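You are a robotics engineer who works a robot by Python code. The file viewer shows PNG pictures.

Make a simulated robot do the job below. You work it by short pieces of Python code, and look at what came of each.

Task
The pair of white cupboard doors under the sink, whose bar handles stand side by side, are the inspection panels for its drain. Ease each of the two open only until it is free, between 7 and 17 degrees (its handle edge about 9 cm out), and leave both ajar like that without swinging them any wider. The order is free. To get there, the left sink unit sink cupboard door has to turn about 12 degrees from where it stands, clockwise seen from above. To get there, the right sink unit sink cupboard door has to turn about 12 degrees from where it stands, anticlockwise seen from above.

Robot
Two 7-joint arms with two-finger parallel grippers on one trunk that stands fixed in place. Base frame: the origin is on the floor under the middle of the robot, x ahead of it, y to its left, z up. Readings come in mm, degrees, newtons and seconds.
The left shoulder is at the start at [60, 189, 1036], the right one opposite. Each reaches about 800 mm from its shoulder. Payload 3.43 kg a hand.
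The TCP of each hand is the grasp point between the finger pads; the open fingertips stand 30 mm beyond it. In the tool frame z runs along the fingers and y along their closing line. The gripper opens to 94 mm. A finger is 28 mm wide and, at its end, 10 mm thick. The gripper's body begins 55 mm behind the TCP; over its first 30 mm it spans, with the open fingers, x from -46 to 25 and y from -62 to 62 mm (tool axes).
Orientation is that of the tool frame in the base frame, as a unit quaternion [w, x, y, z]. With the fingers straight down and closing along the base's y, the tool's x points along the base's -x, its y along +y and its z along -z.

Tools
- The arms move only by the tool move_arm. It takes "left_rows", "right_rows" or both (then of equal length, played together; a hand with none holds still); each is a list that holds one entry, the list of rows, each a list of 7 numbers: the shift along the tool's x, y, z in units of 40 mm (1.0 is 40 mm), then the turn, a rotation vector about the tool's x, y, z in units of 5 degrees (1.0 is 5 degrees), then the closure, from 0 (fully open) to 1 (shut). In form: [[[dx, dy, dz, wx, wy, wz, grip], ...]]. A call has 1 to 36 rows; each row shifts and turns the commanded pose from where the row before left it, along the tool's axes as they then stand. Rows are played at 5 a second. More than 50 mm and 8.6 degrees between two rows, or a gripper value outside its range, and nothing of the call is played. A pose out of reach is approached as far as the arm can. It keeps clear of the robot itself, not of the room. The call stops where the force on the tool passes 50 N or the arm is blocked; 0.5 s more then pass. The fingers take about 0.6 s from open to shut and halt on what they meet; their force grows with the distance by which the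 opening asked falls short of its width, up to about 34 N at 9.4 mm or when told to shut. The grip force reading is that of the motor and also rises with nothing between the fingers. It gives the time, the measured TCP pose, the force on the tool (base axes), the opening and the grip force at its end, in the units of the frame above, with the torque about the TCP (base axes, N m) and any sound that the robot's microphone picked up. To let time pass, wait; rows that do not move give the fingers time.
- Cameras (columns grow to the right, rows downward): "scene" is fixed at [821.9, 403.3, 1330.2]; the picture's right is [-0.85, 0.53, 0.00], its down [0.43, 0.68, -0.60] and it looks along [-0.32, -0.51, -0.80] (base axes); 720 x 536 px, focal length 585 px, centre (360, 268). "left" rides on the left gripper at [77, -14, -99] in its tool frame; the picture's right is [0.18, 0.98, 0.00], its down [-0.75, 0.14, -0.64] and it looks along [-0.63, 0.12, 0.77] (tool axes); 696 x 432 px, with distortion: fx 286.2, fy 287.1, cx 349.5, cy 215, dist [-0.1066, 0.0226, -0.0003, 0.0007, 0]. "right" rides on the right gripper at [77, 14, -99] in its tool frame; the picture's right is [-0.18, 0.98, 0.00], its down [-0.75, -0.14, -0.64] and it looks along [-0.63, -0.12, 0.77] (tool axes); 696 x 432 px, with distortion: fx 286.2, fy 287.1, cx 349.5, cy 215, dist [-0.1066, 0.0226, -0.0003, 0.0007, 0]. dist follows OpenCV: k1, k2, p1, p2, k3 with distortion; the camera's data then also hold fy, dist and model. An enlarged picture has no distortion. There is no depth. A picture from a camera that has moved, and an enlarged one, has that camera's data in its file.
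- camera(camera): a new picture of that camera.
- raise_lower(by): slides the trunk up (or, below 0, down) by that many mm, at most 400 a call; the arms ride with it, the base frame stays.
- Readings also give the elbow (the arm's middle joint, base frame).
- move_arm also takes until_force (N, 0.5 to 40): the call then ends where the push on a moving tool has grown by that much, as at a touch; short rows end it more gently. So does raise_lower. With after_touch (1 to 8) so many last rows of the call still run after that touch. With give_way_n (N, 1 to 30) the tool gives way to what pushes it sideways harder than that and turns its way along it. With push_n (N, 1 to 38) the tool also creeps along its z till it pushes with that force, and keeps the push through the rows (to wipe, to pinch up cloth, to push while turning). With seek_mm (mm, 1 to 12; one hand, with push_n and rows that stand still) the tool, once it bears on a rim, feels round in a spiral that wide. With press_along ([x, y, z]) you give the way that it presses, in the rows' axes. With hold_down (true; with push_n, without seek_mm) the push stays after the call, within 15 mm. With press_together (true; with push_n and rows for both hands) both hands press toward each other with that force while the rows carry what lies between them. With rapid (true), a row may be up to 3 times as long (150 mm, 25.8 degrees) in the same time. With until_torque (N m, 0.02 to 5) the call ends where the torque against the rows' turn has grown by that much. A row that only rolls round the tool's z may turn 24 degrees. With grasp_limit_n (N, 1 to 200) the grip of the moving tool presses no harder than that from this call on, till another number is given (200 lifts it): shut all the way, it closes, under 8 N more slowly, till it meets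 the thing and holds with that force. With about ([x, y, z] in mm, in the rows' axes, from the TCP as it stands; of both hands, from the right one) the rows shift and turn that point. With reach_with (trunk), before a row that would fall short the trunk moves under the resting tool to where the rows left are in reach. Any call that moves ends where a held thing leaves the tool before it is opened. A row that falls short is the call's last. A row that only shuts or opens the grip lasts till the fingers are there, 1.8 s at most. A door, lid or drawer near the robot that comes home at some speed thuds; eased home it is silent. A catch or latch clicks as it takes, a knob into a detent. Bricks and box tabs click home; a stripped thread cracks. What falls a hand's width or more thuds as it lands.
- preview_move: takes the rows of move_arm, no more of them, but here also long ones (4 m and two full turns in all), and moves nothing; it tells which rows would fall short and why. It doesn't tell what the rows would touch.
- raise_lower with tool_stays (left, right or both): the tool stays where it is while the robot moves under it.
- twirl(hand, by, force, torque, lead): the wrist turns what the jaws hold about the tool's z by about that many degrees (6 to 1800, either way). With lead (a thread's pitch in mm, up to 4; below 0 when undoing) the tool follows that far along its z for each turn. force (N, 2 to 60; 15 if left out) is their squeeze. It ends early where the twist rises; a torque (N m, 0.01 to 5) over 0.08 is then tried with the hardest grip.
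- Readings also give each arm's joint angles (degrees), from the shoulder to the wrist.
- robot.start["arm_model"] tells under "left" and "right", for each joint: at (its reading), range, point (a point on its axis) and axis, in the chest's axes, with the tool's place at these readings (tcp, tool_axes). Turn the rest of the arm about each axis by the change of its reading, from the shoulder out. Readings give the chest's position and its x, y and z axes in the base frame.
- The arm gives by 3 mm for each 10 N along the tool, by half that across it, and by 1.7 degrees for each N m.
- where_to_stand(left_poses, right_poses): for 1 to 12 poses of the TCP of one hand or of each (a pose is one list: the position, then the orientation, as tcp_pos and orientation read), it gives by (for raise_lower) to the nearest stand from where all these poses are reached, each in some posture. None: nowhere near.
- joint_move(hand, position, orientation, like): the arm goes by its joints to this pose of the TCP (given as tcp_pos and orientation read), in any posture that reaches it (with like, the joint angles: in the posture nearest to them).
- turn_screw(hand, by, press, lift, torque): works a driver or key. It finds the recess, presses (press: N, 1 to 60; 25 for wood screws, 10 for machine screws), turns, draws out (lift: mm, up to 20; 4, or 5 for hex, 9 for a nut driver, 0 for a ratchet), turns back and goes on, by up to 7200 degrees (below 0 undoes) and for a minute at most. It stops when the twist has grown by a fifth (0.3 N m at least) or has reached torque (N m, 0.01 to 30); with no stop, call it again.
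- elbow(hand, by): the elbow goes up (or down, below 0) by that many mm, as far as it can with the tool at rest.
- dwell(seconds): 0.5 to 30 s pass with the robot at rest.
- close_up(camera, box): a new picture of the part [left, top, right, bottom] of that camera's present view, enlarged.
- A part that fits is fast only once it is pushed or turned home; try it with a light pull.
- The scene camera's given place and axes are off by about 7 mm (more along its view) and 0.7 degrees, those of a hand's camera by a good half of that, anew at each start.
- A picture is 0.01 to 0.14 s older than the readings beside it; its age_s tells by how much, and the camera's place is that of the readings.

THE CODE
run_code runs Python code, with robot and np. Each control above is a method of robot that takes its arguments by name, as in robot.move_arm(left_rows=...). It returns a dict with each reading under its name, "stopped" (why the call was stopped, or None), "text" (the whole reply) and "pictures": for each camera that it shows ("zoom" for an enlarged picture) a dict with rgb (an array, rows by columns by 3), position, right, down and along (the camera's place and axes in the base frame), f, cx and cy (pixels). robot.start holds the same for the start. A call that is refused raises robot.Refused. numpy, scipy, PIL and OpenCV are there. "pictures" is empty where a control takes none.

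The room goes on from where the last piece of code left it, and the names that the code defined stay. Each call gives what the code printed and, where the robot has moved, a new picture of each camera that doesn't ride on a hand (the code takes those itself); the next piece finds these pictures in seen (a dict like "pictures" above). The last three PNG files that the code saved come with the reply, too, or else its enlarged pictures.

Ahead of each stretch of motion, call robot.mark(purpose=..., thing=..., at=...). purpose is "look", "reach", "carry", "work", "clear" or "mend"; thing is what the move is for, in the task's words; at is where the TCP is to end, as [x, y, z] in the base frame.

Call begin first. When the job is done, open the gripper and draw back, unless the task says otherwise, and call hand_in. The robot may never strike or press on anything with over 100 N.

Request:
begin()

```text
The code runs in /workdir/runs/start0.
t: 0.0
left_tcp_pos: [473.2, 189.3, 746.2]
left_orientation: [0.0, -0.001, 1.0, 0.0]
left_contact_force: [0.0, -0.1, 0.3]
left_wrist_torque: [0.01, -0.01, -0.03]
left_opening: 94.0
left_finger_force: 0.1
left_joint angles: [0.0, 43.6, 22.3, 89.5, 0.0, 24.4, 0.0]
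left_elbow: [330.7, 189.3, 1184.6]
right_tcp_pos: [390.6, -217.7, 840.3]
right_orientation: [-0.001, 0.0, 1.0, 0.0]
right_contact_force: [-0.4, 0.6, 0.3]
right_wrist_torque: [-0.03, 0.04, 0.01]
right_opening: 94.1
right_finger_force: 0.1
right_joint angles: [5.2, 8.0, 43.5, 99.2, 0.0, 29.3, -5.2]
right_elbow: [228.5, -202.9, 1265.6]
trunk travel left (down, up): [-608.0, 382.0]
chest position: [1.2, -0.7, 1035.9]
chest axes: [[1.0, 0.0, -0.0018], [0.0, 1.0, 0.0001], [0.0018, -0.0001, 1.0]]
at 0 s; pictures: scene
```

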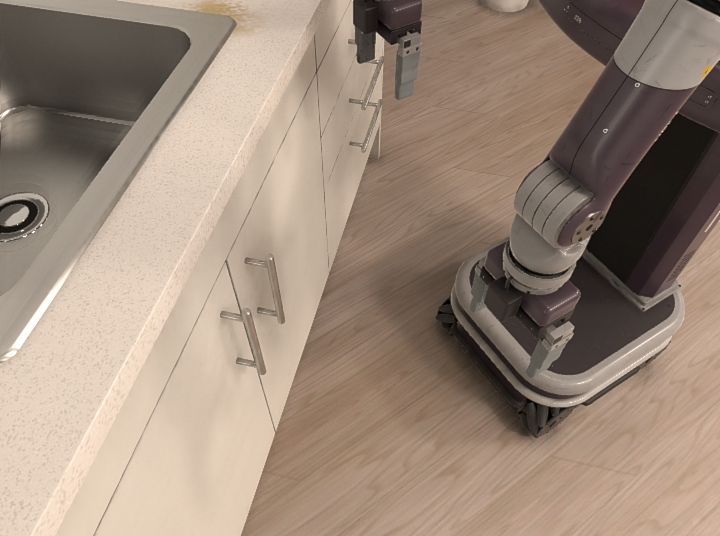

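```python
from PIL import Image
import json
print({k:v for k,v in robot.start.items() if k not in('pictures','text')})
P={}
for c in ['scene','left','right']:
    r=robot.camera(camera=c)
    p=r['pictures'][c]; P[c]=p
    print(c,{k:v for k,v in p.items() if k!='rgb'})
    Image.fromarray(p['rgb']).save(f'{c}0.png')
r=robot.close_up(camera='scene',box=[190,230,330,400])
z=r['pictures']['zoom'];print({k:v for k,v in z.items() if k!='rgb'}, z['rgb'].shape)
Image.fromarray(z['rgb']).save('z0.png')
```

```text
{'stopped': None, 't': 0.0, 'left_tcp_pos': [473.2, 189.3, 746.2], 'left_orientation': [0.0, -0.001, 1.0, 0.0], 'left_contact_force': [0.0, -0.1, 0.3], 'left_wrist_torque': [0.01, -0.01, -0.03], 'left_opening': 94.0, 'left_finger_force': 0.1, 'left_joint angles': [0.0, 43.6, 22.3, 89.5, 0.0, 24.4, 0.0], 'left_elbow': [330.7, 189.3, 1184.6], 'right_tcp_pos': [390.6, -217.7, 840.3], 'right_orientation': [-0.001, 0.0, 1.0, 0.0], 'right_contact_force': [-0.4, 0.6, 0.3], 'right_wrist_torque': [-0.03, 0.04, 0.01], 'right_opening': 94.1, 'right_finger_force': 0.1, 'right_joint angles': [5.2, 8.0, 43.5, 99.2, 0.0, 29.3, -5.2], 'right_elbow': [228.5, -202.9, 1265.6], 'trunk travel left (down, up)': [-608.0, 382.0], 'chest position': [1.2, -0.7, 1035.9], 'chest axes': [[1.0, 0.0, -0.0018], [0.0, 1.0, 0.0001], [0.0018, -0.0001, 1.0]], 'arm_model': {'left': {'at': [0.04, 43.63, 22.34, 89.55, -0.01, 24.45, -0.04], 'range': [[-129.0, 129.0], [-18.0, 155.0], [-26.0, 95.0], [2.0, 147.0], [-164.0, 164.0], [-115.0, 55.0], [-172.0, 172.0]], 'point': [[58.3, 188.9, -99.5], [58.1, 188.9, 0.5], [167.5, 189.0, 115.6], [326.5, 189.1, 148.9], [394.1, 189.2, 84.6], [470.6, 189.2, -82.6], [470.8, 189.2, -152.6]], 'axis': [[-0.0018, 0.0001, 1.0], [-0.0007, 1.0, -0.0001], [-0.0007, 1.0, -0.0001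], [-0.0007, 1.0, -0.0001], [-0.4161, -0.0002, 0.9093], [-0.0007, 1.0, 0.0], [-0.0025, 0.0, 1.0]], 'slides': [False, False, False, False, False, False, False], 'tcp': [471.1, 189.2, -287.6], 'tool_axes': [[-1.0, 0.0, -0.0025], [0.0, 1.0, 0.0], [0.0025, 0.0, -1.0]]}, 'right': {'at': [5.15, 7.96, 43.48, 99.23, 0.02, 29.28, -5.18], 'range': [[-129.0, 129.0], [-18.0, 155.0], [-26.0, 95.0], [2.0, 147.0], [-164.0, 164.0], [-115.0, 55.0], [-172.0, 172.0]], 'point': [[58.3, -188.8, -99.5], [58.1, -188.7, 0.5], [79.7, -190.7, 157.8], [224.8, -203.8, 229.9], [297.2, -210.3, 171.6], [387.3, -218.4, 11.4], [387.4, -218.4, -58.6]], 'axis': [[0.0018, -0.0001, -1.0], [0.0898, 0.996, 0.0001], [0.0898, 0.996, 0.0001], [0.0898, 0.996, 0.0001], [0.4894, -0.0441, -0.8709], [0.0902, 0.9959, 0.0003], [0.0027, 0.0, -1.0]], 'slides': [False, False, False, False, False, False, False], 'tcp': [387.8, -218.4, -193.6], 'tool_axes': [[-1.0, -0.0001, -0.0027], [-0.0001, 1.0, 0.0], [0.0027, 0.0, -1.0]]}}}
scene {'position': array([ 821.9,  403.3, 1330.2]), 'right': array([-0.8477,  0.5304,  0.    ]), 'down': array([ 0.4251,  0.6794, -0.5981]), 'along': array([-0.3172, -0.507 , -0.8014]), 'f': 584.9, 'cx': 360.0, 'cy': 268.0, 'age_s': 0.098}
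left {'position': array([396.5, 174.6, 844.4]), 'right': array([-1.834e-01,  9.830e-01, -3.000e-04]), 'down': array([0.7544, 0.1409, 0.6412]), 'along': array([ 0.6303,  0.1174, -0.7674]), 'f': 286.2, 'cx': 349.5, 'cy': 215.0, 'fy': 287.1, 'dist': array([-0.1066,  0.0226, -0.0003,  0.0007,  0.    ]), 'model': 'radial', 'age_s': 0.079}
right {'position': array([ 312.3, -204.7,  939.2]), 'right': array([1.847e-01, 9.828e-01, 7.000e-04]), 'down': array([ 0.7536, -0.1421,  0.6418]), 'along': array([ 0.6308, -0.118 , -0.7669]), 'f': 286.2, 'cx': 349.5, 'cy': 215.0, 'fy': 287.1, 'dist': array([-0.1066,  0.0226, -0.0003,  0.0007,  0.    ]), 'model': 'radial', 'age_s': 0.101}
{'position': array([ 821.9,  403.3, 1330.2]), 'right': array([-0.8477,  0.5304,  0.    ]), 'down': array([ 0.4251,  0.6794, -0.5981]), 'along': array([-0.3172, -0.507 , -0.8014]), 'f': 1844.3, 'cx': 675.3, 'cy': 119.8, 'age_s': 0.098} (536, 720, 3)
at 0 s; pictures: left0.png, right0.png, z0.png
```

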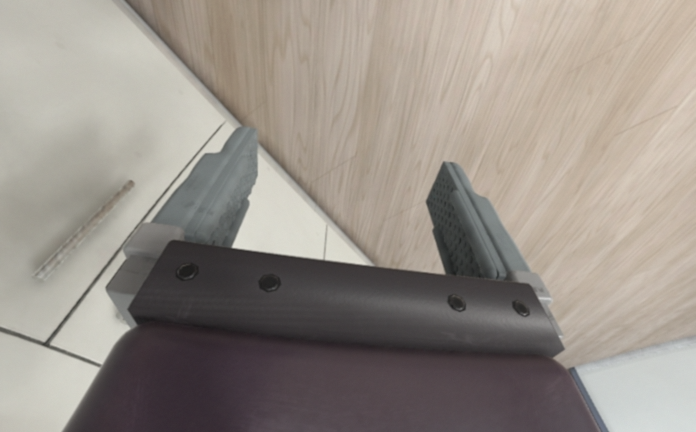

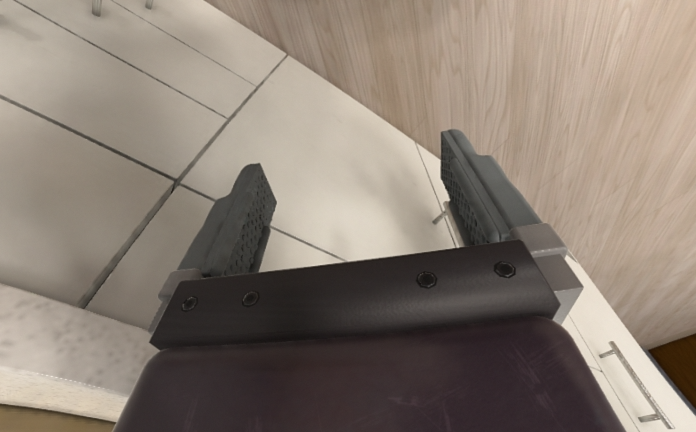

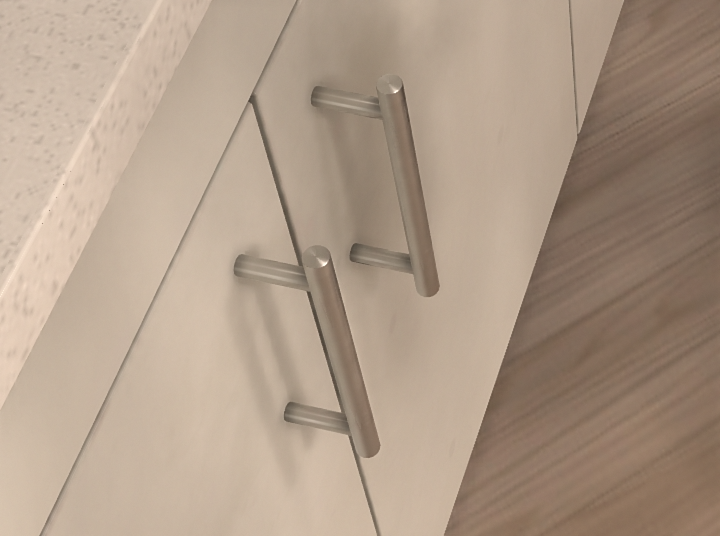

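```python
import cv2
def ray(p,u,v):
    if 'dist' in p and p.get('dist') is not None:
        K=np.array([[p['f'],0,p['cx']],[0,p.get('fy',p['f']),p['cy']],[0,0,1]])
        x,y=cv2.undistortPointsIter(np.array([[[u,v]]],float),K,np.array(p['dist']),None,None,(3,100,1e-9))[0,0]
    else:
        x=(u-p['cx'])/p['f'];y=(v-p['cy'])/p['f']
    d=x*np.array(p['right'])+y*np.array(p['down'])+np.array(p['along'])
    return np.array(p['position'],float),d/np.linalg.norm(d)
def proj(p,X):
    d=np.array(X,float)-p['position']
    c=np.array([d@p['right'],d@p['down'],d@p['along']])
    if 'dist' in p and p.get('dist') is not None:
        K=np.array([[p['f'],0,p['cx']],[0,p.get('fy',p['f']),p['cy']],[0,0,1]])
        return cv2.projectPoints(c[None],np.zeros(3),np.zeros(3),K,np.array(p['dist']))[0][0,0]
    return np.array([p['cx']+p['f']*c[0]/c[2],p['cy']+p['f']*c[1]/c[2]])
def onz(p,u,v,z):
    o,d=ray(p,u,v);return o+d*(z-o[2])/d[2]
def tri(rs):
    A=np.zeros((3,3));b=np.zeros(3)
    for o,d in rs:
        M=np.eye(3)-np.outer(d,d);A+=M;b+=M@o
    X=np.linalg.solve(A,b)
    return X,[np.linalg.norm(np.cross(X-o,d)) for o,d in rs]
np.set_printoptions(precision=3,suppress=True)
S=P['scene']
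for uv in [(242,535),(275,432),(329,270),(370,156)]: print('bottom',onz(S,*uv,100))
for uv in [(30,535),(213,200),(320,0)]: print('top',onz(S,*uv,900))
for uv in [(95,535),(226,260),(316,71)]: print('doortop',onz(S,*uv,720))
Z0=z
for c in ['scene','left','right']:
    Image.fromarray(P[c]['rgb']).resize((P[c]['rgb'].shape[1]*2,P[c]['rgb'].shape[0]*2),Image.LANCZOS).save(c+'_2x.png')
```

```text
bottom [876.712  55.377 100.   ]
bottom [726.928 -96.324 100.   ]
bottom [ 407.236 -412.482  100.   ]
bottom [  82.042 -721.507  100.   ]
top [964.092 204.656 900.   ]
top [731.627 -19.508 900.   ]
top [ 451.532 -293.838  900.   ]
doortop [970.084 155.018 720.   ]
doortop [722.813 -87.346 720.   ]
doortop [ 418.519 -385.676  720.   ]
at 0 s; pictures: scene_2x.png, left_2x.png, right_2x.png
```

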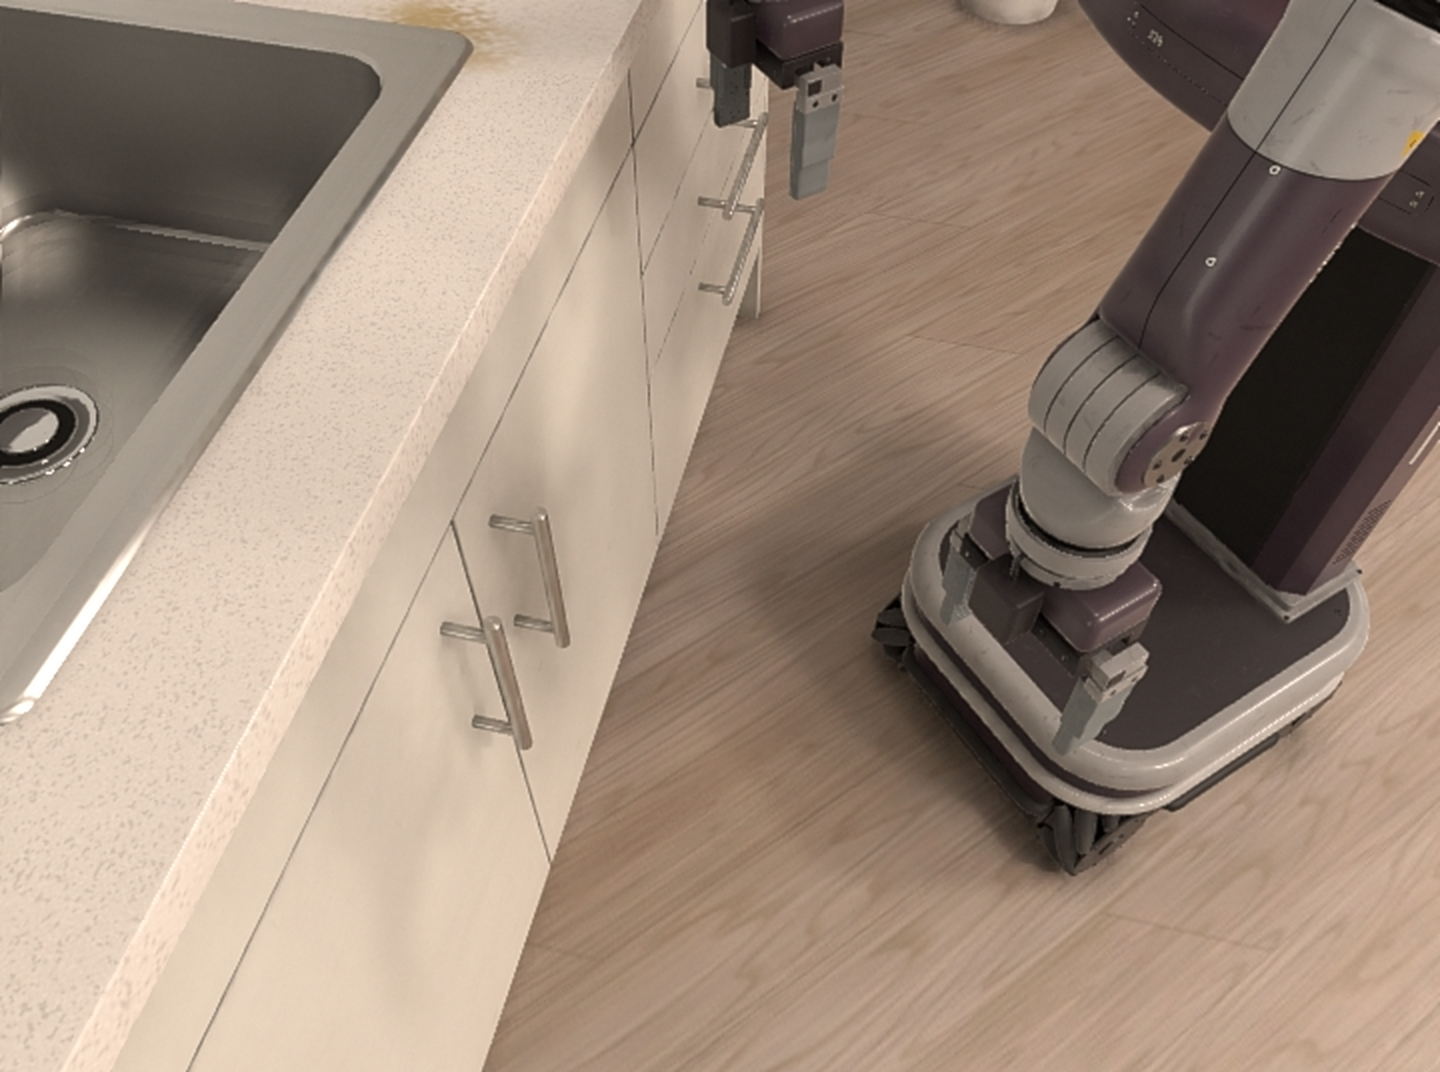

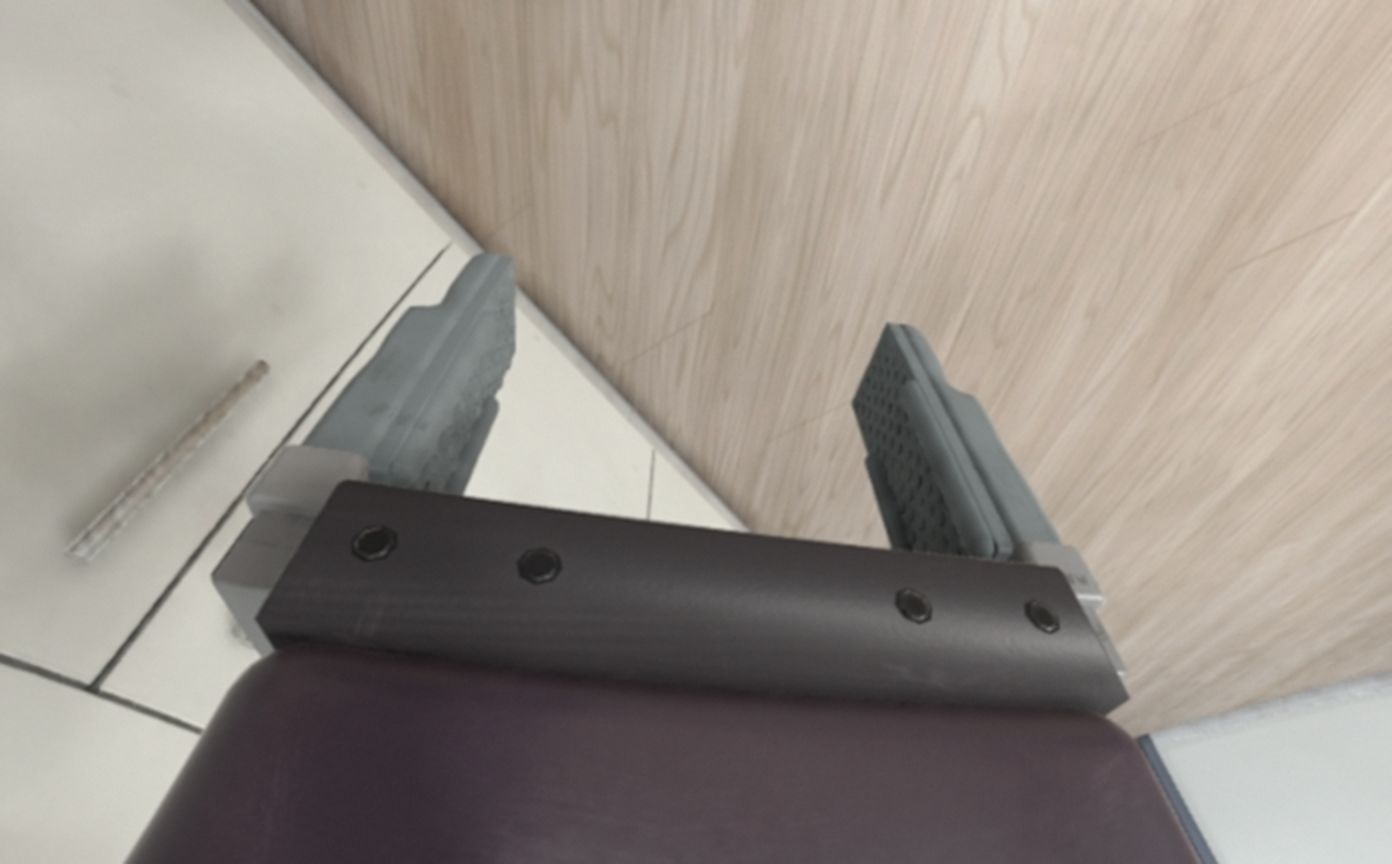

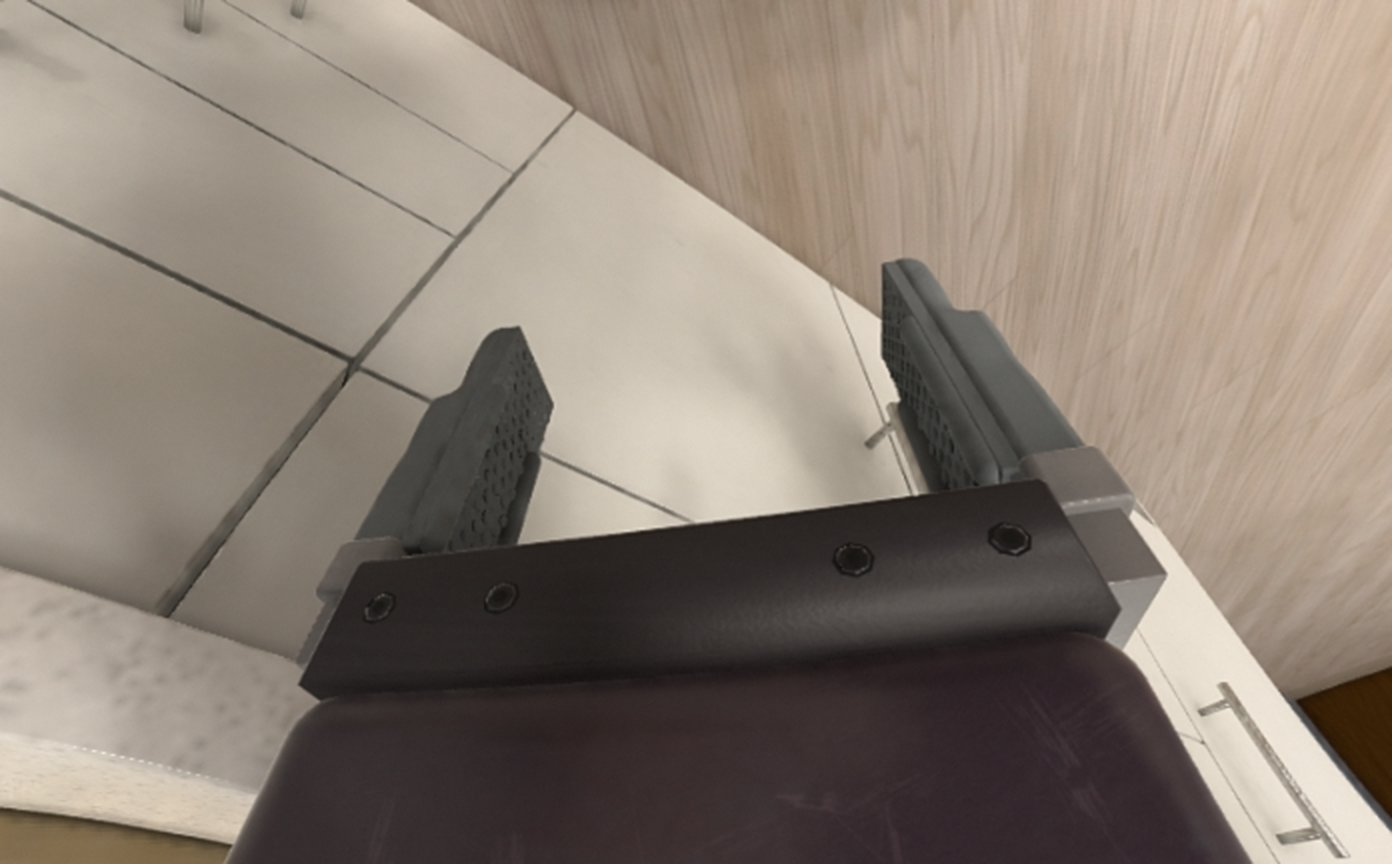

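```python
L=P['left'];R=P['right']
h=lambda u,v:(u/2-0.25,v/2-0.25)
gt=tri([ray(Z0,251,98),ray(L,*h(94,689))]);print('gap top',gt)
gb=tri([ray(S,*h(550,863)),ray(L,*h(450,243)),ray(R,*h(831,285))]);print('gap bot',gb)
ht=tri([ray(S,*h(634,143)),ray(R,*h(355,364))]);print('hinge top',ht)
hb=tri([ray(Z0,578,135),ray(R,*h(575,109))]);print('hinge bot',hb)
print('rh top',tri([ray(Z0,389,85),ray(L,*h(78,553))]))
print('rh bot',tri([ray(Z0,428,287),ray(L,*h(263,367))]))
print('rh lower post base',tri([ray(Z0,355,253),ray(R,*h(869,444))]))
zs={}
for nm,c,b in [('a','left',[10,160,170,360]),('b','right',[390,120,490,260]),('c','scene',[0,300,300,536])]:
    r=robot.close_up(camera=c,box=b);zs[nm]=r['pictures']['zoom'];Image.fromarray(zs[nm]['rgb']).save(f'z{nm}.png');print({k:v for k,v in zs[nm].items() if k!='rgb'})
```

```text
gap top (array([723.816, -84.698, 726.465]), [np.float64(3.1619000316442314), np.float64(3.1619000316441905)])
gap bot (array([725.425, -83.767, 142.509]), [np.float64(5.190085328354308), np.float64(7.750502185485976), np.float64(5.144853585232606)])
hinge top (array([ 419.157, -384.895,  722.967]), [np.float64(2.783307133387931), np.float64(2.783307133387992)])
hinge bot (array([ 419.659, -388.804,  123.993]), [np.float64(0.2149600442859341), np.float64(0.2149600442858724)])
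rh top (array([662.294, -91.744, 685.976]), [np.float64(3.46319974915597), np.float64(3.4631997491560234)])
rh bot (array([663.93 , -92.222, 516.931]), [np.float64(3.976216811806035), np.float64(3.976216811806183)])
rh lower post base (array([ 690.528, -112.905,  536.274]), [np.float64(0.8698962405634998), np.float64(0.8698962405635338)])
{'position': array([396.5, 174.6, 844.4]), 'right': array([-0.183,  0.983, -0.   ]), 'down': array([0.754, 0.141, 0.641]), 'along': array([ 0.63 ,  0.117, -0.767]), 'f': 544.7, 'cx': 770.0, 'cy': 118.4, 'age_s': 0.079}
{'position': array([ 312.3, -204.7,  939.2]), 'right': array([0.185, 0.983, 0.001]), 'down': array([ 0.754, -0.142,  0.642]), 'along': array([ 0.631, -0.118, -0.767]), 'f': 861.1, 'cx': 67.6, 'cy': 295.3, 'age_s': 0.101}
{'position': array([ 821.9,  403.3, 1330.2]), 'right': array([-0.848,  0.53 ,  0.   ]), 'down': array([ 0.425,  0.679, -0.598]), 'along': array([-0.317, -0.507, -0.801]), 'f': 1328.5, 'cx': 817.6, 'cy': -72.7, 'age_s': 0.098}
at 0 s; pictures: za.png, zb.png, zc.png
```

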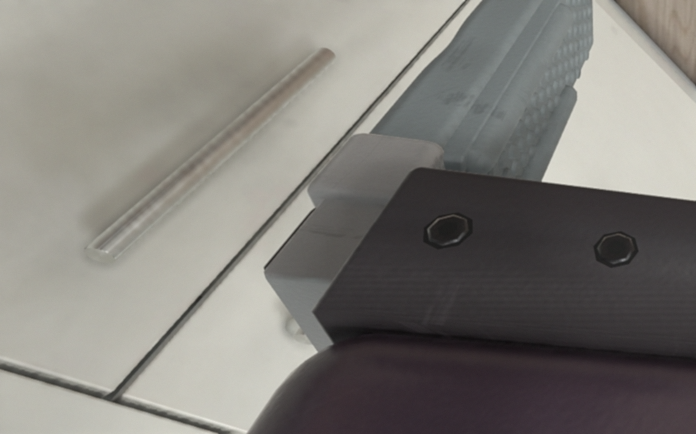

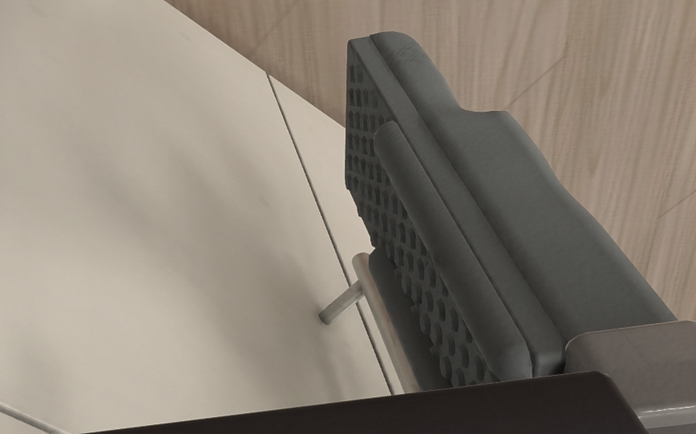

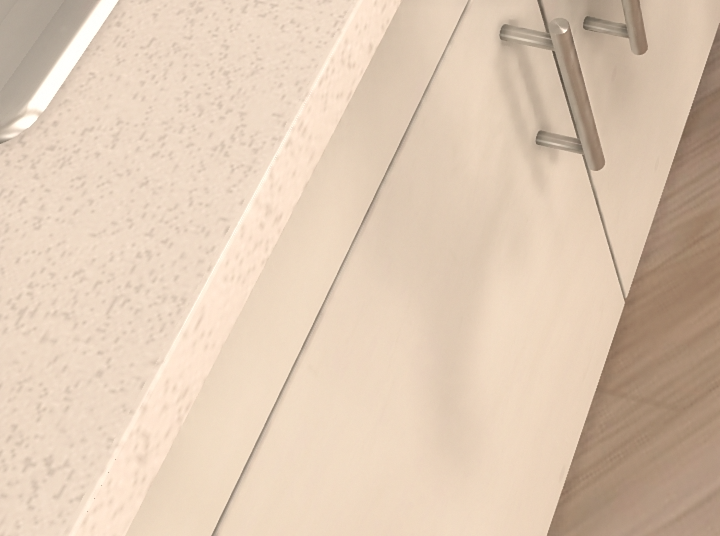

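```python
from scipy.spatial.transform import Rotation as Rot
from scipy.optimize import least_squares
G=np.array([724,-85.,0]); ang=np.radians(44.5)
u=np.array([np.cos(ang),np.sin(ang),0]); n=np.array([-np.sin(ang),np.cos(ang),0]); ez=np.array([0,0,1.])
def cab(X): d=np.array(X)-G; return np.array([d@u,d@n,d[2]])
def base(a,b,z): return G+a*u+b*n+z*ez
def onn(p,uu,vv,b):
    o,d=ray(p,uu,vv); return o+d*(b-cab(o)[1])/(d@n)
def line_u(obs):
    A=[];B=[]
    for p,uv in obs:
        o,d=ray(p,*uv); m=np.cross(d,u); m/=np.linalg.norm(m)
        A.append([m@n,m[2]]);B.append(m@(o-G))
    return np.linalg.lstsq(np.array(A),np.array(B),rcond=None)[0]
print('counter top edge',line_u([(S,(213,200)),(S,(320,0)),(R,h(60,745)),(R,h(250,790))]))
print('counter low edge',line_u([(Z0,(0,408)),(Z0,(211,0)),(R,h(0,568)),(R,h(298,660))]))
for nm,uv in [('Rtop',(389,85)),('Ltop',(317,257))]: print(nm,cab(onz(Z0,*uv,686)),onz(Z0,*uv,686))
for nm,uv in [('Rpost1',(316,96)),('Rpost2',(355,253)),('Lpost1',(240,266)),('Lpost2',(290,412))]: print(nm,cab(onn(Z0,*uv,0)))
print('right tcp',cab(robot.start['right_tcp_pos']),'left tcp',cab(robot.start['left_tcp_pos']))
for hand in ['left','right']:
    t=np.array(robot.start[hand+'_tcp_pos'])
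    print(hand,[proj(S,t+np.array([0,s*52,-30])) for s in(-1,1)], proj(S,t+[46,-62,70]))
def Rtool(yaw,pitch):
    y,p=np.radians([yaw,pitch])
    z=np.array([np.cos(y)*np.cos(p),np.sin(y)*np.cos(p),-np.sin(p)]); yy=np.array([-np.sin(y),np.cos(y),0])
    return np.c_[np.cross(yy,z),yy,z]
def quat(Rm): q=Rot.from_matrix(Rm).as_quat(); return [float(q[3]),*map(float,q[:3])]
def Rq(q): return Rot.from_quat([*q[1:],q[0]]).as_matrix()
def pose(X,Rm): return [*map(float,X),*quat(Rm)]
for pitch in [0,15,30]:
    ps=[pose(base(45,130,610),Rtool(-40,pitch)),pose(base(45,46,610),Rtool(-40,pitch)),pose(base(62,126,610),Rtool(-52,pitch)),pose(base(-45,46,610),Rtool(-33,pitch)),pose(base(-62,126,610),Rtool(-21,pitch)),pose(base(-90,220,610),Rtool(-21,pitch))]
    print(pitch,robot.where_to_stand(left_poses=ps)['text'])
r=robot.close_up(camera='scene',box=[290,0,450,120]);Image.fromarray(r['pictures']['zoom']['rgb']).save('zd.png')
r=robot.close_up(camera='scene',box=[440,150,640,400]);Image.fromarray(r['pictures']['zoom']['rgb']).save('ze.png');ZE=r['pictures']['zoom']
```

```text
counter top edge [ 43.974 904.121]
counter low edge [ 43.099 875.526]
Rtop [-44.633  40.141 686.   ] [664.03  -87.653 686.   ]
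Ltop [ 47.762  40.278 686.   ] [729.835 -22.795 686.   ]
Rpost1 [-49.274  -0.    659.925]
Rpost2 [-48.048   0.    528.704]
Lpost1 [ 44.864  -0.    659.677]
Lpost2 [ 46.087   0.    529.197]
right tcp [-330.808  139.035  840.3  ] left tcp [ 13.376 371.433 746.2  ]
left [array([482.532, 298.359]), array([539.081, 361.046])] [459.497 260.083]
right [array([365.658,  52.5  ]), array([404.333,  88.091])] [334.102  -5.687]
0 by: -400.0
15 by: -300.0
30 by: -300.0
at 0 s; pictures: scene, zd.png, ze.png
```

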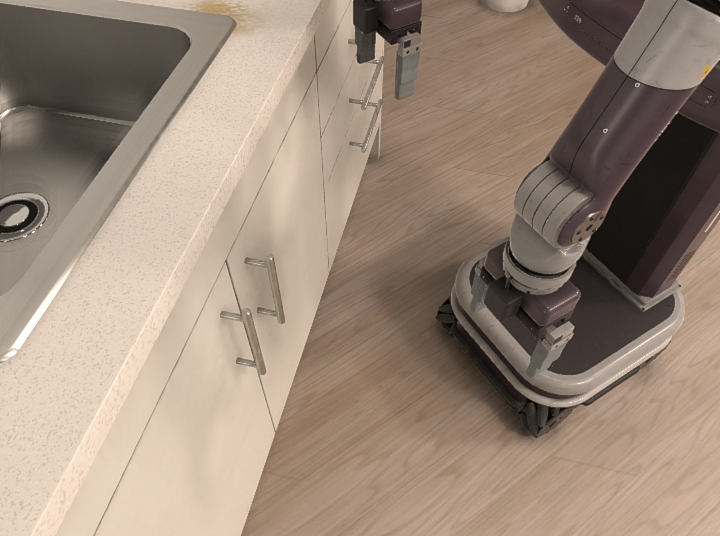

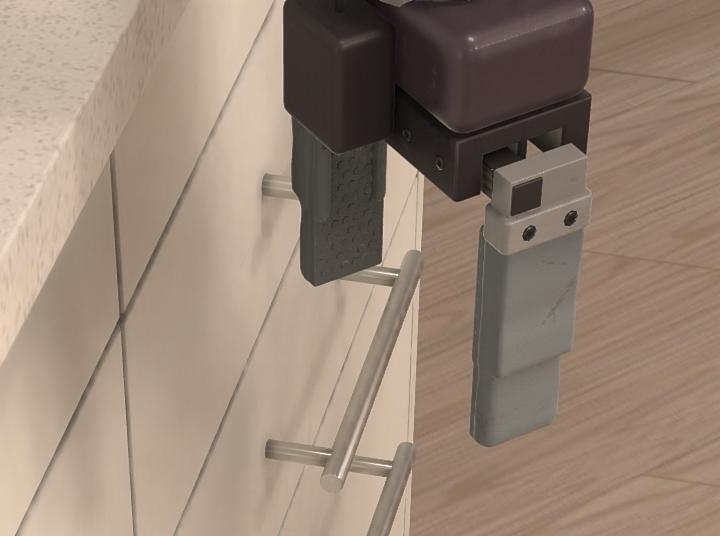

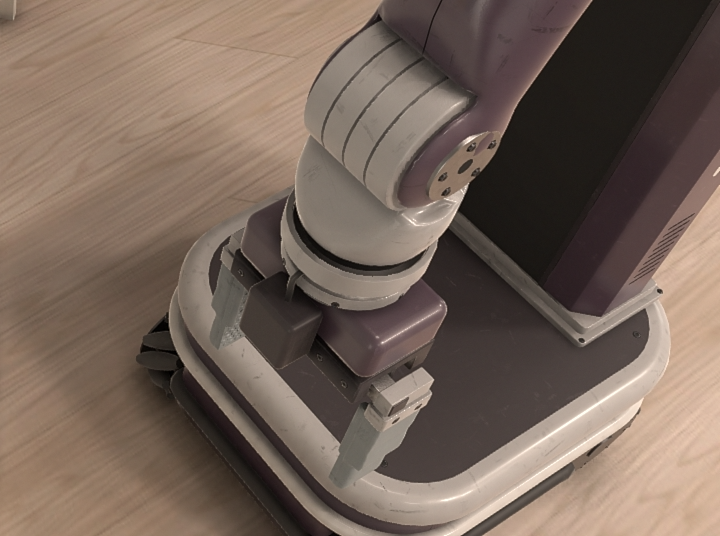

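```python
AM=robot.start['arm_model']['left']
def fk(q,ch,pts=False):
    T=np.eye(4);PP=[]
    for i in range(7):
        a=np.array(AM['axis'][i]);a/=np.linalg.norm(a);p=np.array(AM['point'][i])
        PP.append(T[:3,:3]@p+T[:3,3]+ch)
        Rm=Rot.from_rotvec(a*np.radians(q[i]-AM['at'][i])).as_matrix()
        M=np.eye(4);M[:3,:3]=Rm;M[:3,3]=p-Rm@p;T=T@M
    X=T[:3,:3]@np.array(AM['tcp'])+T[:3,3]+ch; Rm=T[:3,:3]@np.array(AM['tool_axes']).T
    return (X,Rm,PP) if pts else (X,Rm)
rg=np.array(AM['range'])
def ik(X,Rm,q0,ch):
    def f(q):
        x,r=fk(q,ch); return np.r_[x-X,300*Rot.from_matrix(r@Rm.T).as_rotvec(),0.02*(q-q0)]
    s=least_squares(f,q0,bounds=(rg[:,0],rg[:,1]));return s.x,np.linalg.norm(s.fun[:6])
for dz in [-250,-300]:
  ch=np.array([1.2,-0.7,1035.9+dz])
  for pitch in [15,20]:
    q=np.array([0,44,22,80,45,-55,-30.]);print(dz,pitch)
    for a,b,zz,yaw in [(37,140,630,-40),(45,48,605,-40),(62,126,605,-52),(70,200,625,-52),(-75,190,630,-33),(-45,48,605,-33),(-62,126,605,-21),(-110,230,630,-21)]:
        q,e=ik(base(a,b,zz),Rtool(yaw,pitch),q,ch);print(np.round(q),round(e,1))
# bundle fit
za=zs['a'];zb=zs['b']
ZD=robot.close_up(camera='scene',box=[290,0,450,120])['pictures']['zoom']
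def corr(p,x):
    q=dict(p);Rm=Rot.from_rotvec(np.radians(x[3:6])).as_matrix()
    q['position']=p['position']+x[:3]
    for k in('right','down','along'):q[k]=Rm@p[k]
    return q
lt=np.array(robot.start['left_tcp_pos']);rt=np.array(robot.start['right_tcp_pos'])
def model(x):
    gx,gy,an,W,zt,zb_,ha,hn,h1,h0=x[18:]
    uu=np.array([np.cos(np.radians(an)),np.sin(np.radians(an)),0]);nn=np.array([-uu[1],uu[0],0])
    B=lambda a,b,z:np.array([gx,gy,z])+a*uu+b*nn
    return B
def res(x):
    s,l,r=x[:6],x[6:12],x[12:18];gx,gy,an,W,zt,zb_,ha,hn,h1,h0=x[18:];B=model(x)
    O=[(Z0,s,B(0,0,zt),(251,98)),(za,l,B(0,0,zt),(113,398)),(S,s,B(0,0,zb_),h(550,863)),(zb,r,B(0,0,zb_),(268,72)),(L,l,B(0,0,zb_),h(450,243)),
       (ZD,s,B(-W,0,zt),(122,319)),(R,r,B(-W,0,zt),h(355,364)),(Z0,s,B(-W,0,zb_),(578,135)),(R,r,B(-W,0,zb_),h(575,109)),
       (Z0,s,B(-ha,hn,h1),(389,85)),(Z0,s,B(ha,hn,h1),(317,257)),(Z0,s,B(-ha,hn,h0),(428,287)),(Z0,s,B(ha,hn,h0),(368,447)),
       (za,l,B(-ha,hn,h1),(101,254)),(za,l,B(-ha,hn,h0),(327,55)),(zb,r,B(-ha,hn,h0),(361,258)),
       (ZD,s,rt+[0,52,-30],(515,432)),(ZD,s,rt+[0,-47,-30],(348,277)),(ZE,s,lt+[0,52,-30],(346,478)),(ZE,s,lt+[0,-47,-30],(231,341))]
    out=[]
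    for p,c,X,uv in O: out+=list((proj(corr(p,c),X)-uv)/p['f']/0.002)
    out+=list(s[:3]/6)+list(s[3:]/0.6)+list(l[:3]/3)+list(l[3:]/0.35)+list(r[:3]/3)+list(r[3:]/0.35)
    return np.array(out)
sol=least_squares(res,np.r_[np.zeros(18),724,-85,44.5,428,725,125,46,38,686,517],loss='soft_l1')
print(sol.x[:6],sol.x[6:12],sol.x[12:18],sol.x[18:]);print(np.round(sol.fun[:40],1))
```

```text
-250 15
[ -3.  53.  16.  84. -46. -54.  20.] 0.0
[ -9.  72.   6.  61. -48. -42.  31.] 0.0
[  2.  68.   7.  68. -69. -57.  35.] 0.0
[  9.  58.  12.  81. -72. -63.  29.] 0.0
[-15.  40.  24. 110. -19. -69.   2.] 0.0
[-21.  61.  11.  79. -17. -47.   8.] 0.0
[-24.  50.  19.  97.   3. -61.  -1.] 0.0
[-26.  35.  28. 120.   5. -79.   0.] 0.0
-250 20
[ -3.  52.  13.  86. -49. -48.  23.] 0.0
[ -9.  71.   4.  63. -54. -37.  36.] 0.0
[  1.  67.   5.  70. -73. -52.  39.] 0.0
[  9.  56.   9.  83. -75. -58.  32.] 0.0
[-15.  38.  21. 112. -19. -62.   3.] 0.0
[-21.  60.   9.  80. -18. -40.  10.] 0.0
[-24.  49.  17.  99.   4. -54.  -1.] 0.0
[-26.  34.  25. 122.   5. -71.   0.] 0.0
-300 15
[ -3.  47.  14.  88. -49. -51.  24.] 0.0
[ -9.  65.   5.  66. -50. -40.  34.] 0.0
[  2.  61.   6.  73. -71. -56.  39.] 0.0
[  9.  51.  10.  85. -74. -62.  34.] 0.0
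[-15.  32.  21. 115. -20. -63.   4.] 0.0
[-21.  55.  10.  83. -18. -43.  10.] 0.0
[-24.  43.  17. 102.   4. -57.  -1.] 0.0
[-26.  27.  25. 126.   5. -72.  -0.] 0.0
-300 20
[ -3.  46.  11.  89. -53. -45.  28.] 0.0
[ -9.  64.   3.  67. -57. -35.  40.] 0.0
[  1.  60.   4.  74. -76. -51.  44.] 0.0
[  9.  50.   7.  87. -78. -57.  38.] 0.0
[-15.  31.  18. 116. -21. -55.   6.] 0.0
[-21.  54.   7.  84. -20. -36.  12.] 0.0
[-24.  42.  14. 103.   4. -49.  -1.] 0.0
[-26.  25.  21. 127.   5. -63.  -1.] 0.0
[-7.152  1.339  1.503 -0.218  0.594  0.756] [-0.612  0.119  1.492  0.219  0.058  0.013] [-1.115 -0.609  1.295 -0.13  -0.151  0.051] [717.233 -83.25   45.144 424.969 730.894 153.941  46.235  38.439 692.474
 525.71 ]
[ 0.6 -0.3 -0.  -0.1 -0.1 -0.3 -0.6  0.3  0.9  0.1  0.2  0.8 -0.2  0.1
 -0.2 -0.4  0.4  0.1  0.   0.4 -0.3  0.3 -0.2  0.3 -0.3 -0.2  0.2  0.3
 -0.5 -0.4  0.4 -0.5 -1.  -0.4  0.1 -0.2  0.3 -1.2  0.8  1.3]
at 0 s; pictures: 015_zoom.png
```

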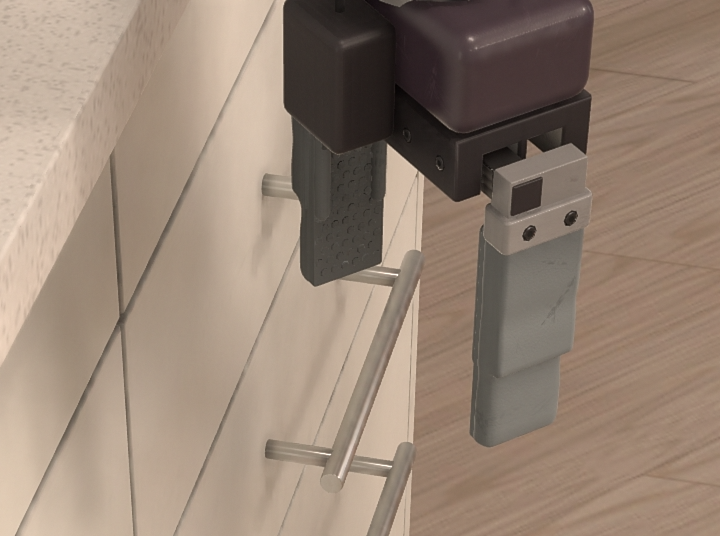

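```python
cs,cl,cr=sol.x[:6],sol.x[6:12],sol.x[12:18]
gx,gy,an,W,zt,zbot,ha,hn,h1,h0=sol.x[18:]
G=np.array([gx,gy,0]);ang=np.radians(an);u=np.array([np.cos(ang),np.sin(ang),0]); n=np.array([-np.sin(ang),np.cos(ang),0])
Sc,Rc,Z0c=corr(S,cs),corr(R,cr),corr(Z0,cs)
print('counter top edge',line_u([(Sc,(213,200)),(Sc,(320,0)),(Rc,h(60,745)),(Rc,h(250,790))]))
print('counter low edge',line_u([(Z0c,(0,408)),(Z0c,(211,0)),(Rc,h(0,568)),(Rc,h(298,660))]))
print('right tcp',cab(rt)); print('box corner',cab(onz(corr(ZD,cs),284,108,900)))
ZEc=corr(ZE,cs)
print('left wrist extent',cab(onz(ZEc,305,105,951))-cab(lt),cab(onz(ZEc,241,335,806))-cab(lt))
ps=[pose(base(a,b,zz),Rtool(yaw,15)) for a,b,zz,yaw in [(37,140,635,-39),(45,48,610,-39),(62,126,610,-51),(70,200,630,-51),(-75,190,640,-33),(-45,48,610,-33),(-62,126,610,-21),(-110,230,640,-21)]]
print(robot.where_to_stand(left_poses=ps)['text'])
```

```text
counter top edge [ 37.216 904.785]
counter low edge [ 38.692 876.116]
right tcp [-325.693  136.711  840.3  ]
box corner [-306.47    94.089  900.   ]
left wrist extent [  2.548 -39.057 204.8  ] [ 22.543 -38.188  59.8  ]
by: -300.0
at 0 s; pictures: scene
```

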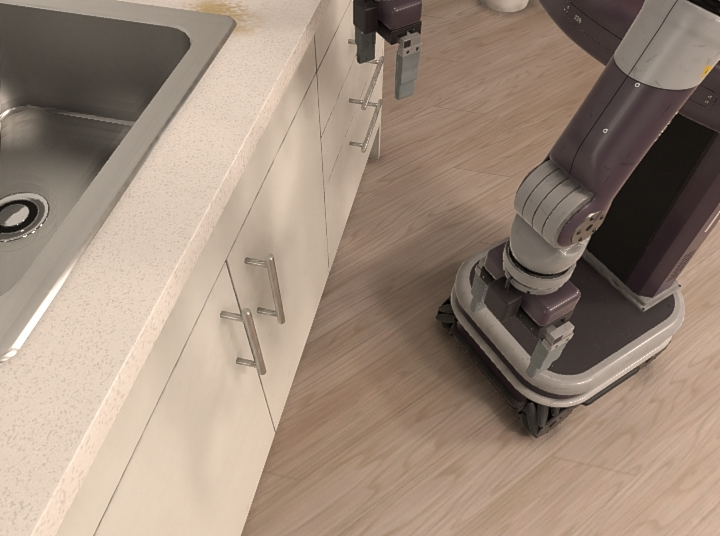

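```python
RL=Rtool(-39,15)
HL=base(ha,hn,610)
pre=HL-RL[:,2]*105
robot.mark(purpose='reach',thing='left sink cupboard door handle',at=[float(v) for v in HL-RL[:,2]*8])
r=robot.raise_lower(by=-300);print(r['text'])
last=r
def rows_to(X0,R0,poses,grips):
    rows=[];X,Rm=np.array(X0,float),R0
    for (X1,R1),g in zip(poses,grips):
        d=Rm.T@(X1-X)/40; w=np.degrees(Rot.from_matrix(Rm.T@R1).as_rotvec())/5
        rows.append([*map(float,d),*map(float,w),float(g)]);X,Rm=X1,R1
    return rows
print(robot.preview_move(left_rows=[rows_to(r['left_tcp_pos'],Rq(r['left_orientation']),[(pre,RL)],[0.4])])['text'])
```

```text
t: 4.1
left_tcp_pos: [474.1, 189.2, 447.0]
left_orientation: [0.0, -0.001, 1.0, 0.0]
left_contact_force: [1.1, 0.4, -1.5]
left_wrist_torque: [-0.02, -0.01, -0.02]
left_opening: 94.0
left_finger_force: 0.1
left_joint angles: [0.0, 43.4, 23.1, 88.9, 0.0, 24.7, 0.0]
left_elbow: [328.3, 189.8, 883.3]
right_tcp_pos: [391.2, -218.1, 540.5]
right_orientation: [-0.001, 0.0, 1.0, 0.0]
right_contact_force: [0.2, 0.4, -0.4]
right_wrist_torque: [-0.04, 0.01, 0.0]
right_opening: 94.1
right_finger_force: 0.0
right_joint angles: [5.2, 7.9, 43.7, 99.0, 0.0, 29.4, -5.3]
right_elbow: [226.9, -203.3, 965.3]
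trunk travel left (down, up): [-308.0, 682.0]
chest position: [2.9, 0.2, 738.1]
chest axes: [[1.0, 0.0, -0.0018], [0.0, 1.0, 0.0001], [0.0018, -0.0001, 1.0]]
every row is in reach
at 4 s; pictures: scene
```

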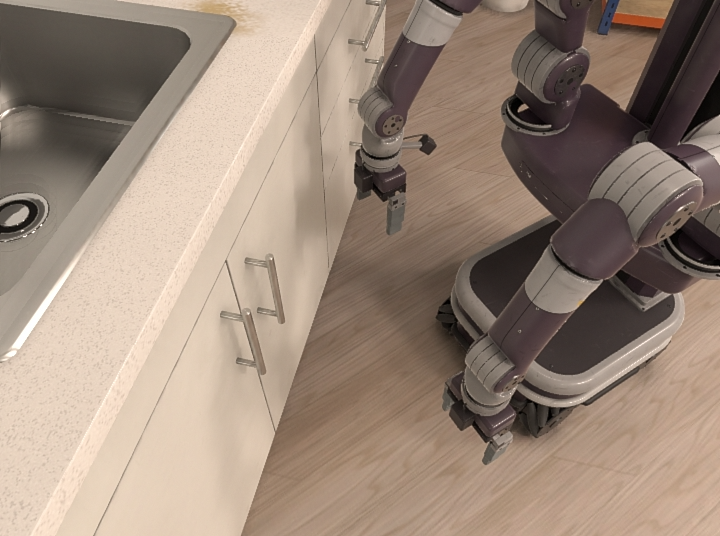

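```python
R1=robot.camera(camera='right')['pictures']['right'];Image.fromarray(R1['rgb']).save('right1.png')
ch=np.array(last['chest position'])
q1,e=ik(pre,RL,np.array([-3,47,14,88,-49,-51,24.]),ch);print(q1,e)
q0=np.array(last['left_joint angles'])
path=np.array([cab(fk(q0+(q1-q0)*t,ch)[0]) for t in np.linspace(0,1,8)]);print(path)
assert path[:,1].min()>120
r=robot.joint_move(hand='left',position=[float(v) for v in pre],orientation=quat(RL),like=[float(v) for v in q1]);print(r['text']);last=r
L1=robot.camera(camera='left')['pictures']['left'];Image.fromarray(L1['rgb']).resize((1392,864),Image.LANCZOS).save('left1.png')
for X in [base(ha,hn,h1),base(ha,hn,h0),base(-ha,hn,h1),base(-ha,hn,h0)]: print(proj(L1,X)*2)
```

```text
[ -3.21   43.797  14.964  91.082 -45.971 -51.793  22.037] 0.0011906809063346392
[[ 21.401 364.618 449.768]
 [ 54.243 334.348 459.171]
 [ 78.741 298.952 476.82 ]
 [ 92.77  260.877 501.476]
 [ 95.135 222.978 531.578]
 [ 85.682 188.255 565.386]
 [ 65.31  159.561 601.134]
 [ 35.888 139.331 637.176]]
t: 6.7
left_tcp_pos: [644.2, 40.1, 638.3]
left_orientation: [0.572, 0.266, 0.749, -0.203]
left_contact_force: [-0.4, 0.1, -0.2]
left_wrist_torque: [0.03, -0.03, 0.04]
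left_opening: 94.0
left_finger_force: 0.1
left_joint angles: [-3.1, 40.7, 19.9, 87.9, -46.7, -50.9, 23.0]
left_elbow: [317.5, 176.4, 905.7]
right_tcp_pos: [390.4, -218.9, 541.6]
right_orientation: [-0.001, 0.0, 1.0, 0.0]
right_contact_force: [-0.1, -0.1, 0.4]
right_wrist_torque: [0.04, 0.0, 0.03]
right_opening: 94.1
right_finger_force: 0.2
right_joint angles: [5.2, 7.9, 43.8, 99.0, 0.0, 29.3, -5.2]
right_elbow: [225.3, -206.1, 964.5]
trunk travel left (down, up): [-308.0, 682.0]
chest position: [3.0, 0.1, 738.0]
chest axes: [[1.0, 0.0, -0.0019], [0.0, 1.0, 0.0002], [0.0019, -0.0002, 1.0]]
[664.163 440.97 ]
[745.578 -22.105]
[434.35  418.736]
[445.923 -91.035]
at 7 s; pictures: scene, right1.png, left1.png
```

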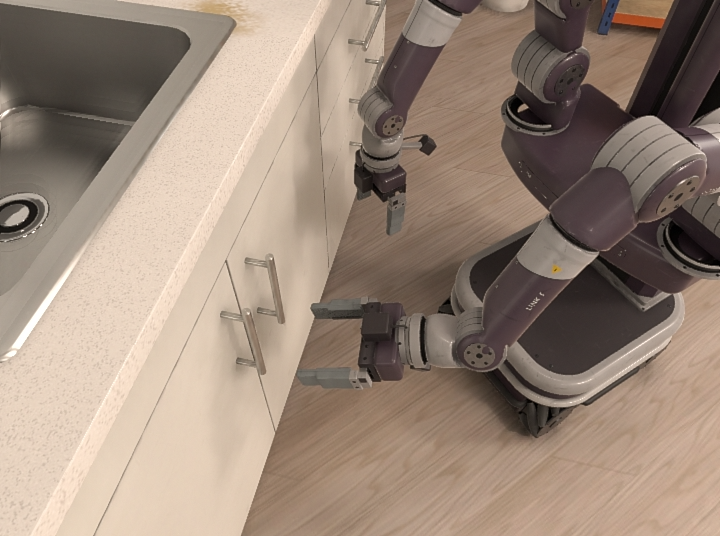

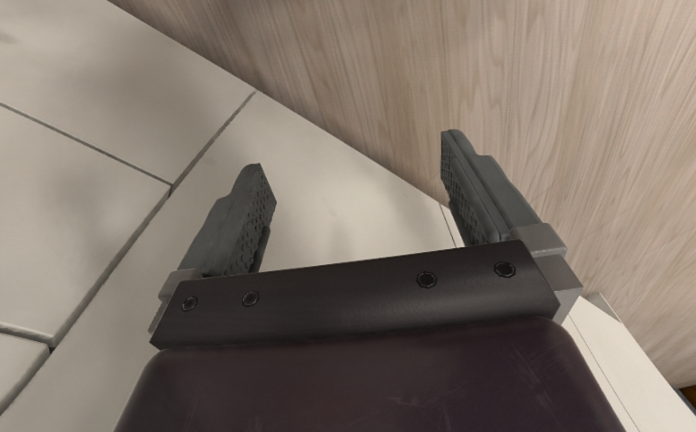

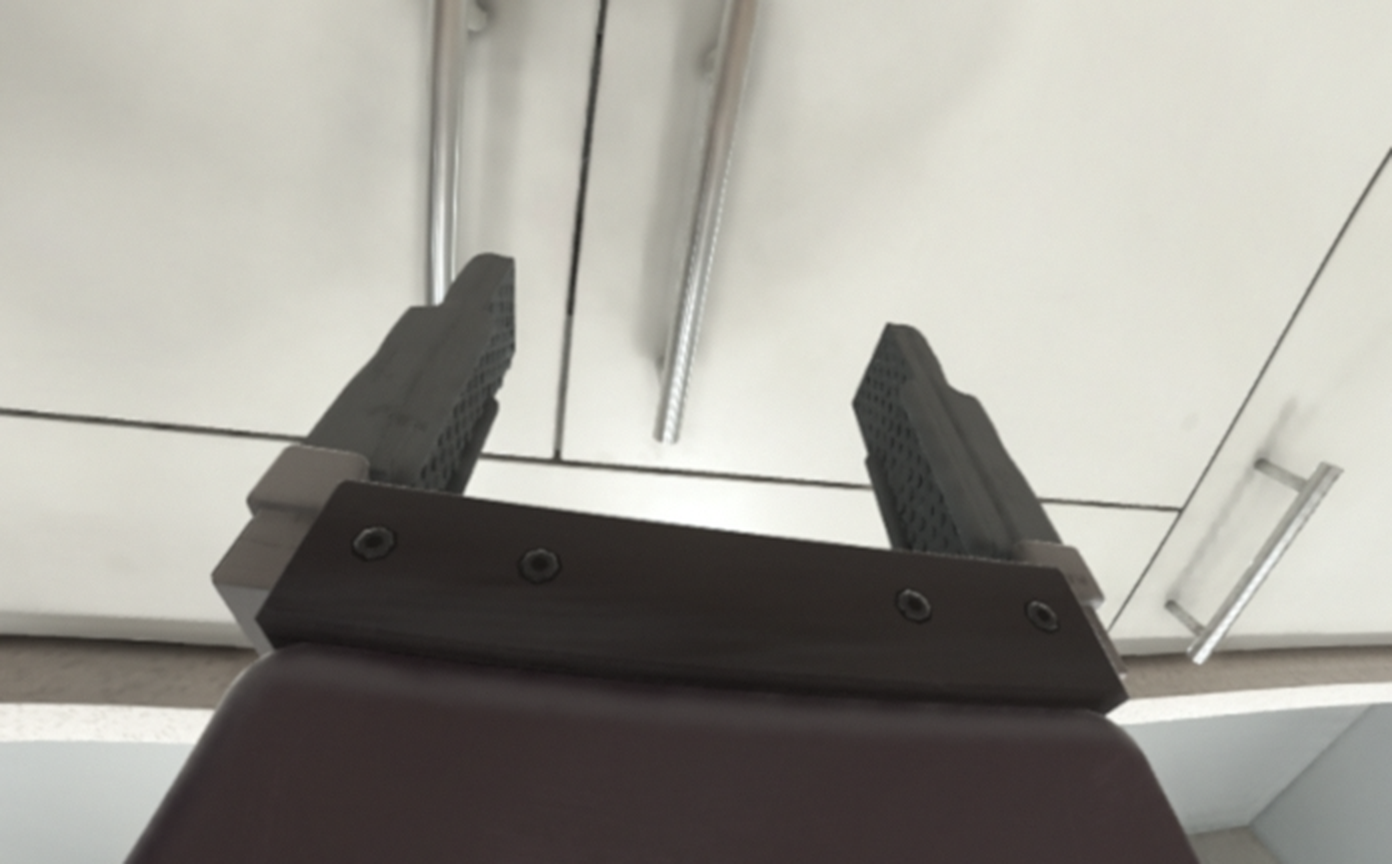

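```python
print('left hinge top',cab(onn(L1,*h(1183,511),0)),'gap top',cab(onn(L1,*h(557,460),0)))
print('handle',cab(onn(L1,*h(666,440),hn)),cab(onn(L1,*h(741,5),hn)),'right',cab(onn(L1,*h(448,5),hn)),cab(onn(L1,*h(442,270),hn)))
def ease(t): return t*t*(3-2*t)
X0=np.array(last['left_tcp_pos']);R0=Rq(last['left_orientation'])
gL=HL-RL[:,2]*8
ts=[0.12,0.34,0.58,0.79,0.93,1.0]
poses=[(pre+(gL-pre)*t,RL) for t in ts]+[(gL,RL)]
rows=rows_to(pre,RL,poses,[0.15,0.3,0.45,0.55,0.55,0.55,1.0])
r=robot.move_arm(left_rows=[rows]);print(r['text']);last=r;print(cab(r['left_tcp_pos']),cab(gL))
L2=robot.camera(camera='left')['pictures']['left'];Image.fromarray(L2['rgb']).save('left2.png')
z=robot.close_up(camera='scene',box=[190,230,330,400])['pictures']['zoom'];Image.fromarray(z['rgb']).save('z2.png')
```

```text
left hinge top [415.498   0.    727.595] gap top [  1.415   0.    726.962]
handle [ 46.701  38.439 691.742] [ 46.164  38.439 533.583] right [-44.47   38.439 550.908] [-43.596  38.439 633.627]
t: 8.7
left_tcp_pos: [718.3, -16.3, 611.0]
left_orientation: [0.574, 0.266, 0.747, -0.205]
left_contact_force: [0.9, 2.2, 0.1]
left_wrist_torque: [-0.05, -0.07, 0.03]
left_opening: 11.7
left_finger_force: 33.3
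left_joint angles: [-9.1, 59.3, 11.3, 65.9, -48.2, -40.5, 32.0]
left_elbow: [353.6, 142.2, 838.6]
right_tcp_pos: [390.4, -218.8, 541.5]
right_orientation: [-0.001, 0.0, 1.0, 0.0]
right_contact_force: [0.0, -0.1, -0.2]
right_wrist_torque: [-0.02, 0.02, -0.01]
right_opening: 94.1
right_finger_force: 0.0
right_joint angles: [5.2, 7.9, 43.8, 99.0, 0.0, 29.3, -5.2]
right_elbow: [227.7, -204.7, 964.2]
left joints allow a turn about the tool's z of: [210.0, -140.0]
trunk travel left (down, up): [-308.0, 682.0]
chest position: [3.2, 0.1, 738.0]
chest axes: [[1.0, 0.0002, -0.0022], [-0.0002, 1.0, 0.0003], [0.0022, -0.0003, 1.0]]
[ 48.212  46.465 611.   ] [ 45.447  46.126 612.071]
at 9 s; pictures: scene, left2.png, z2.png
```

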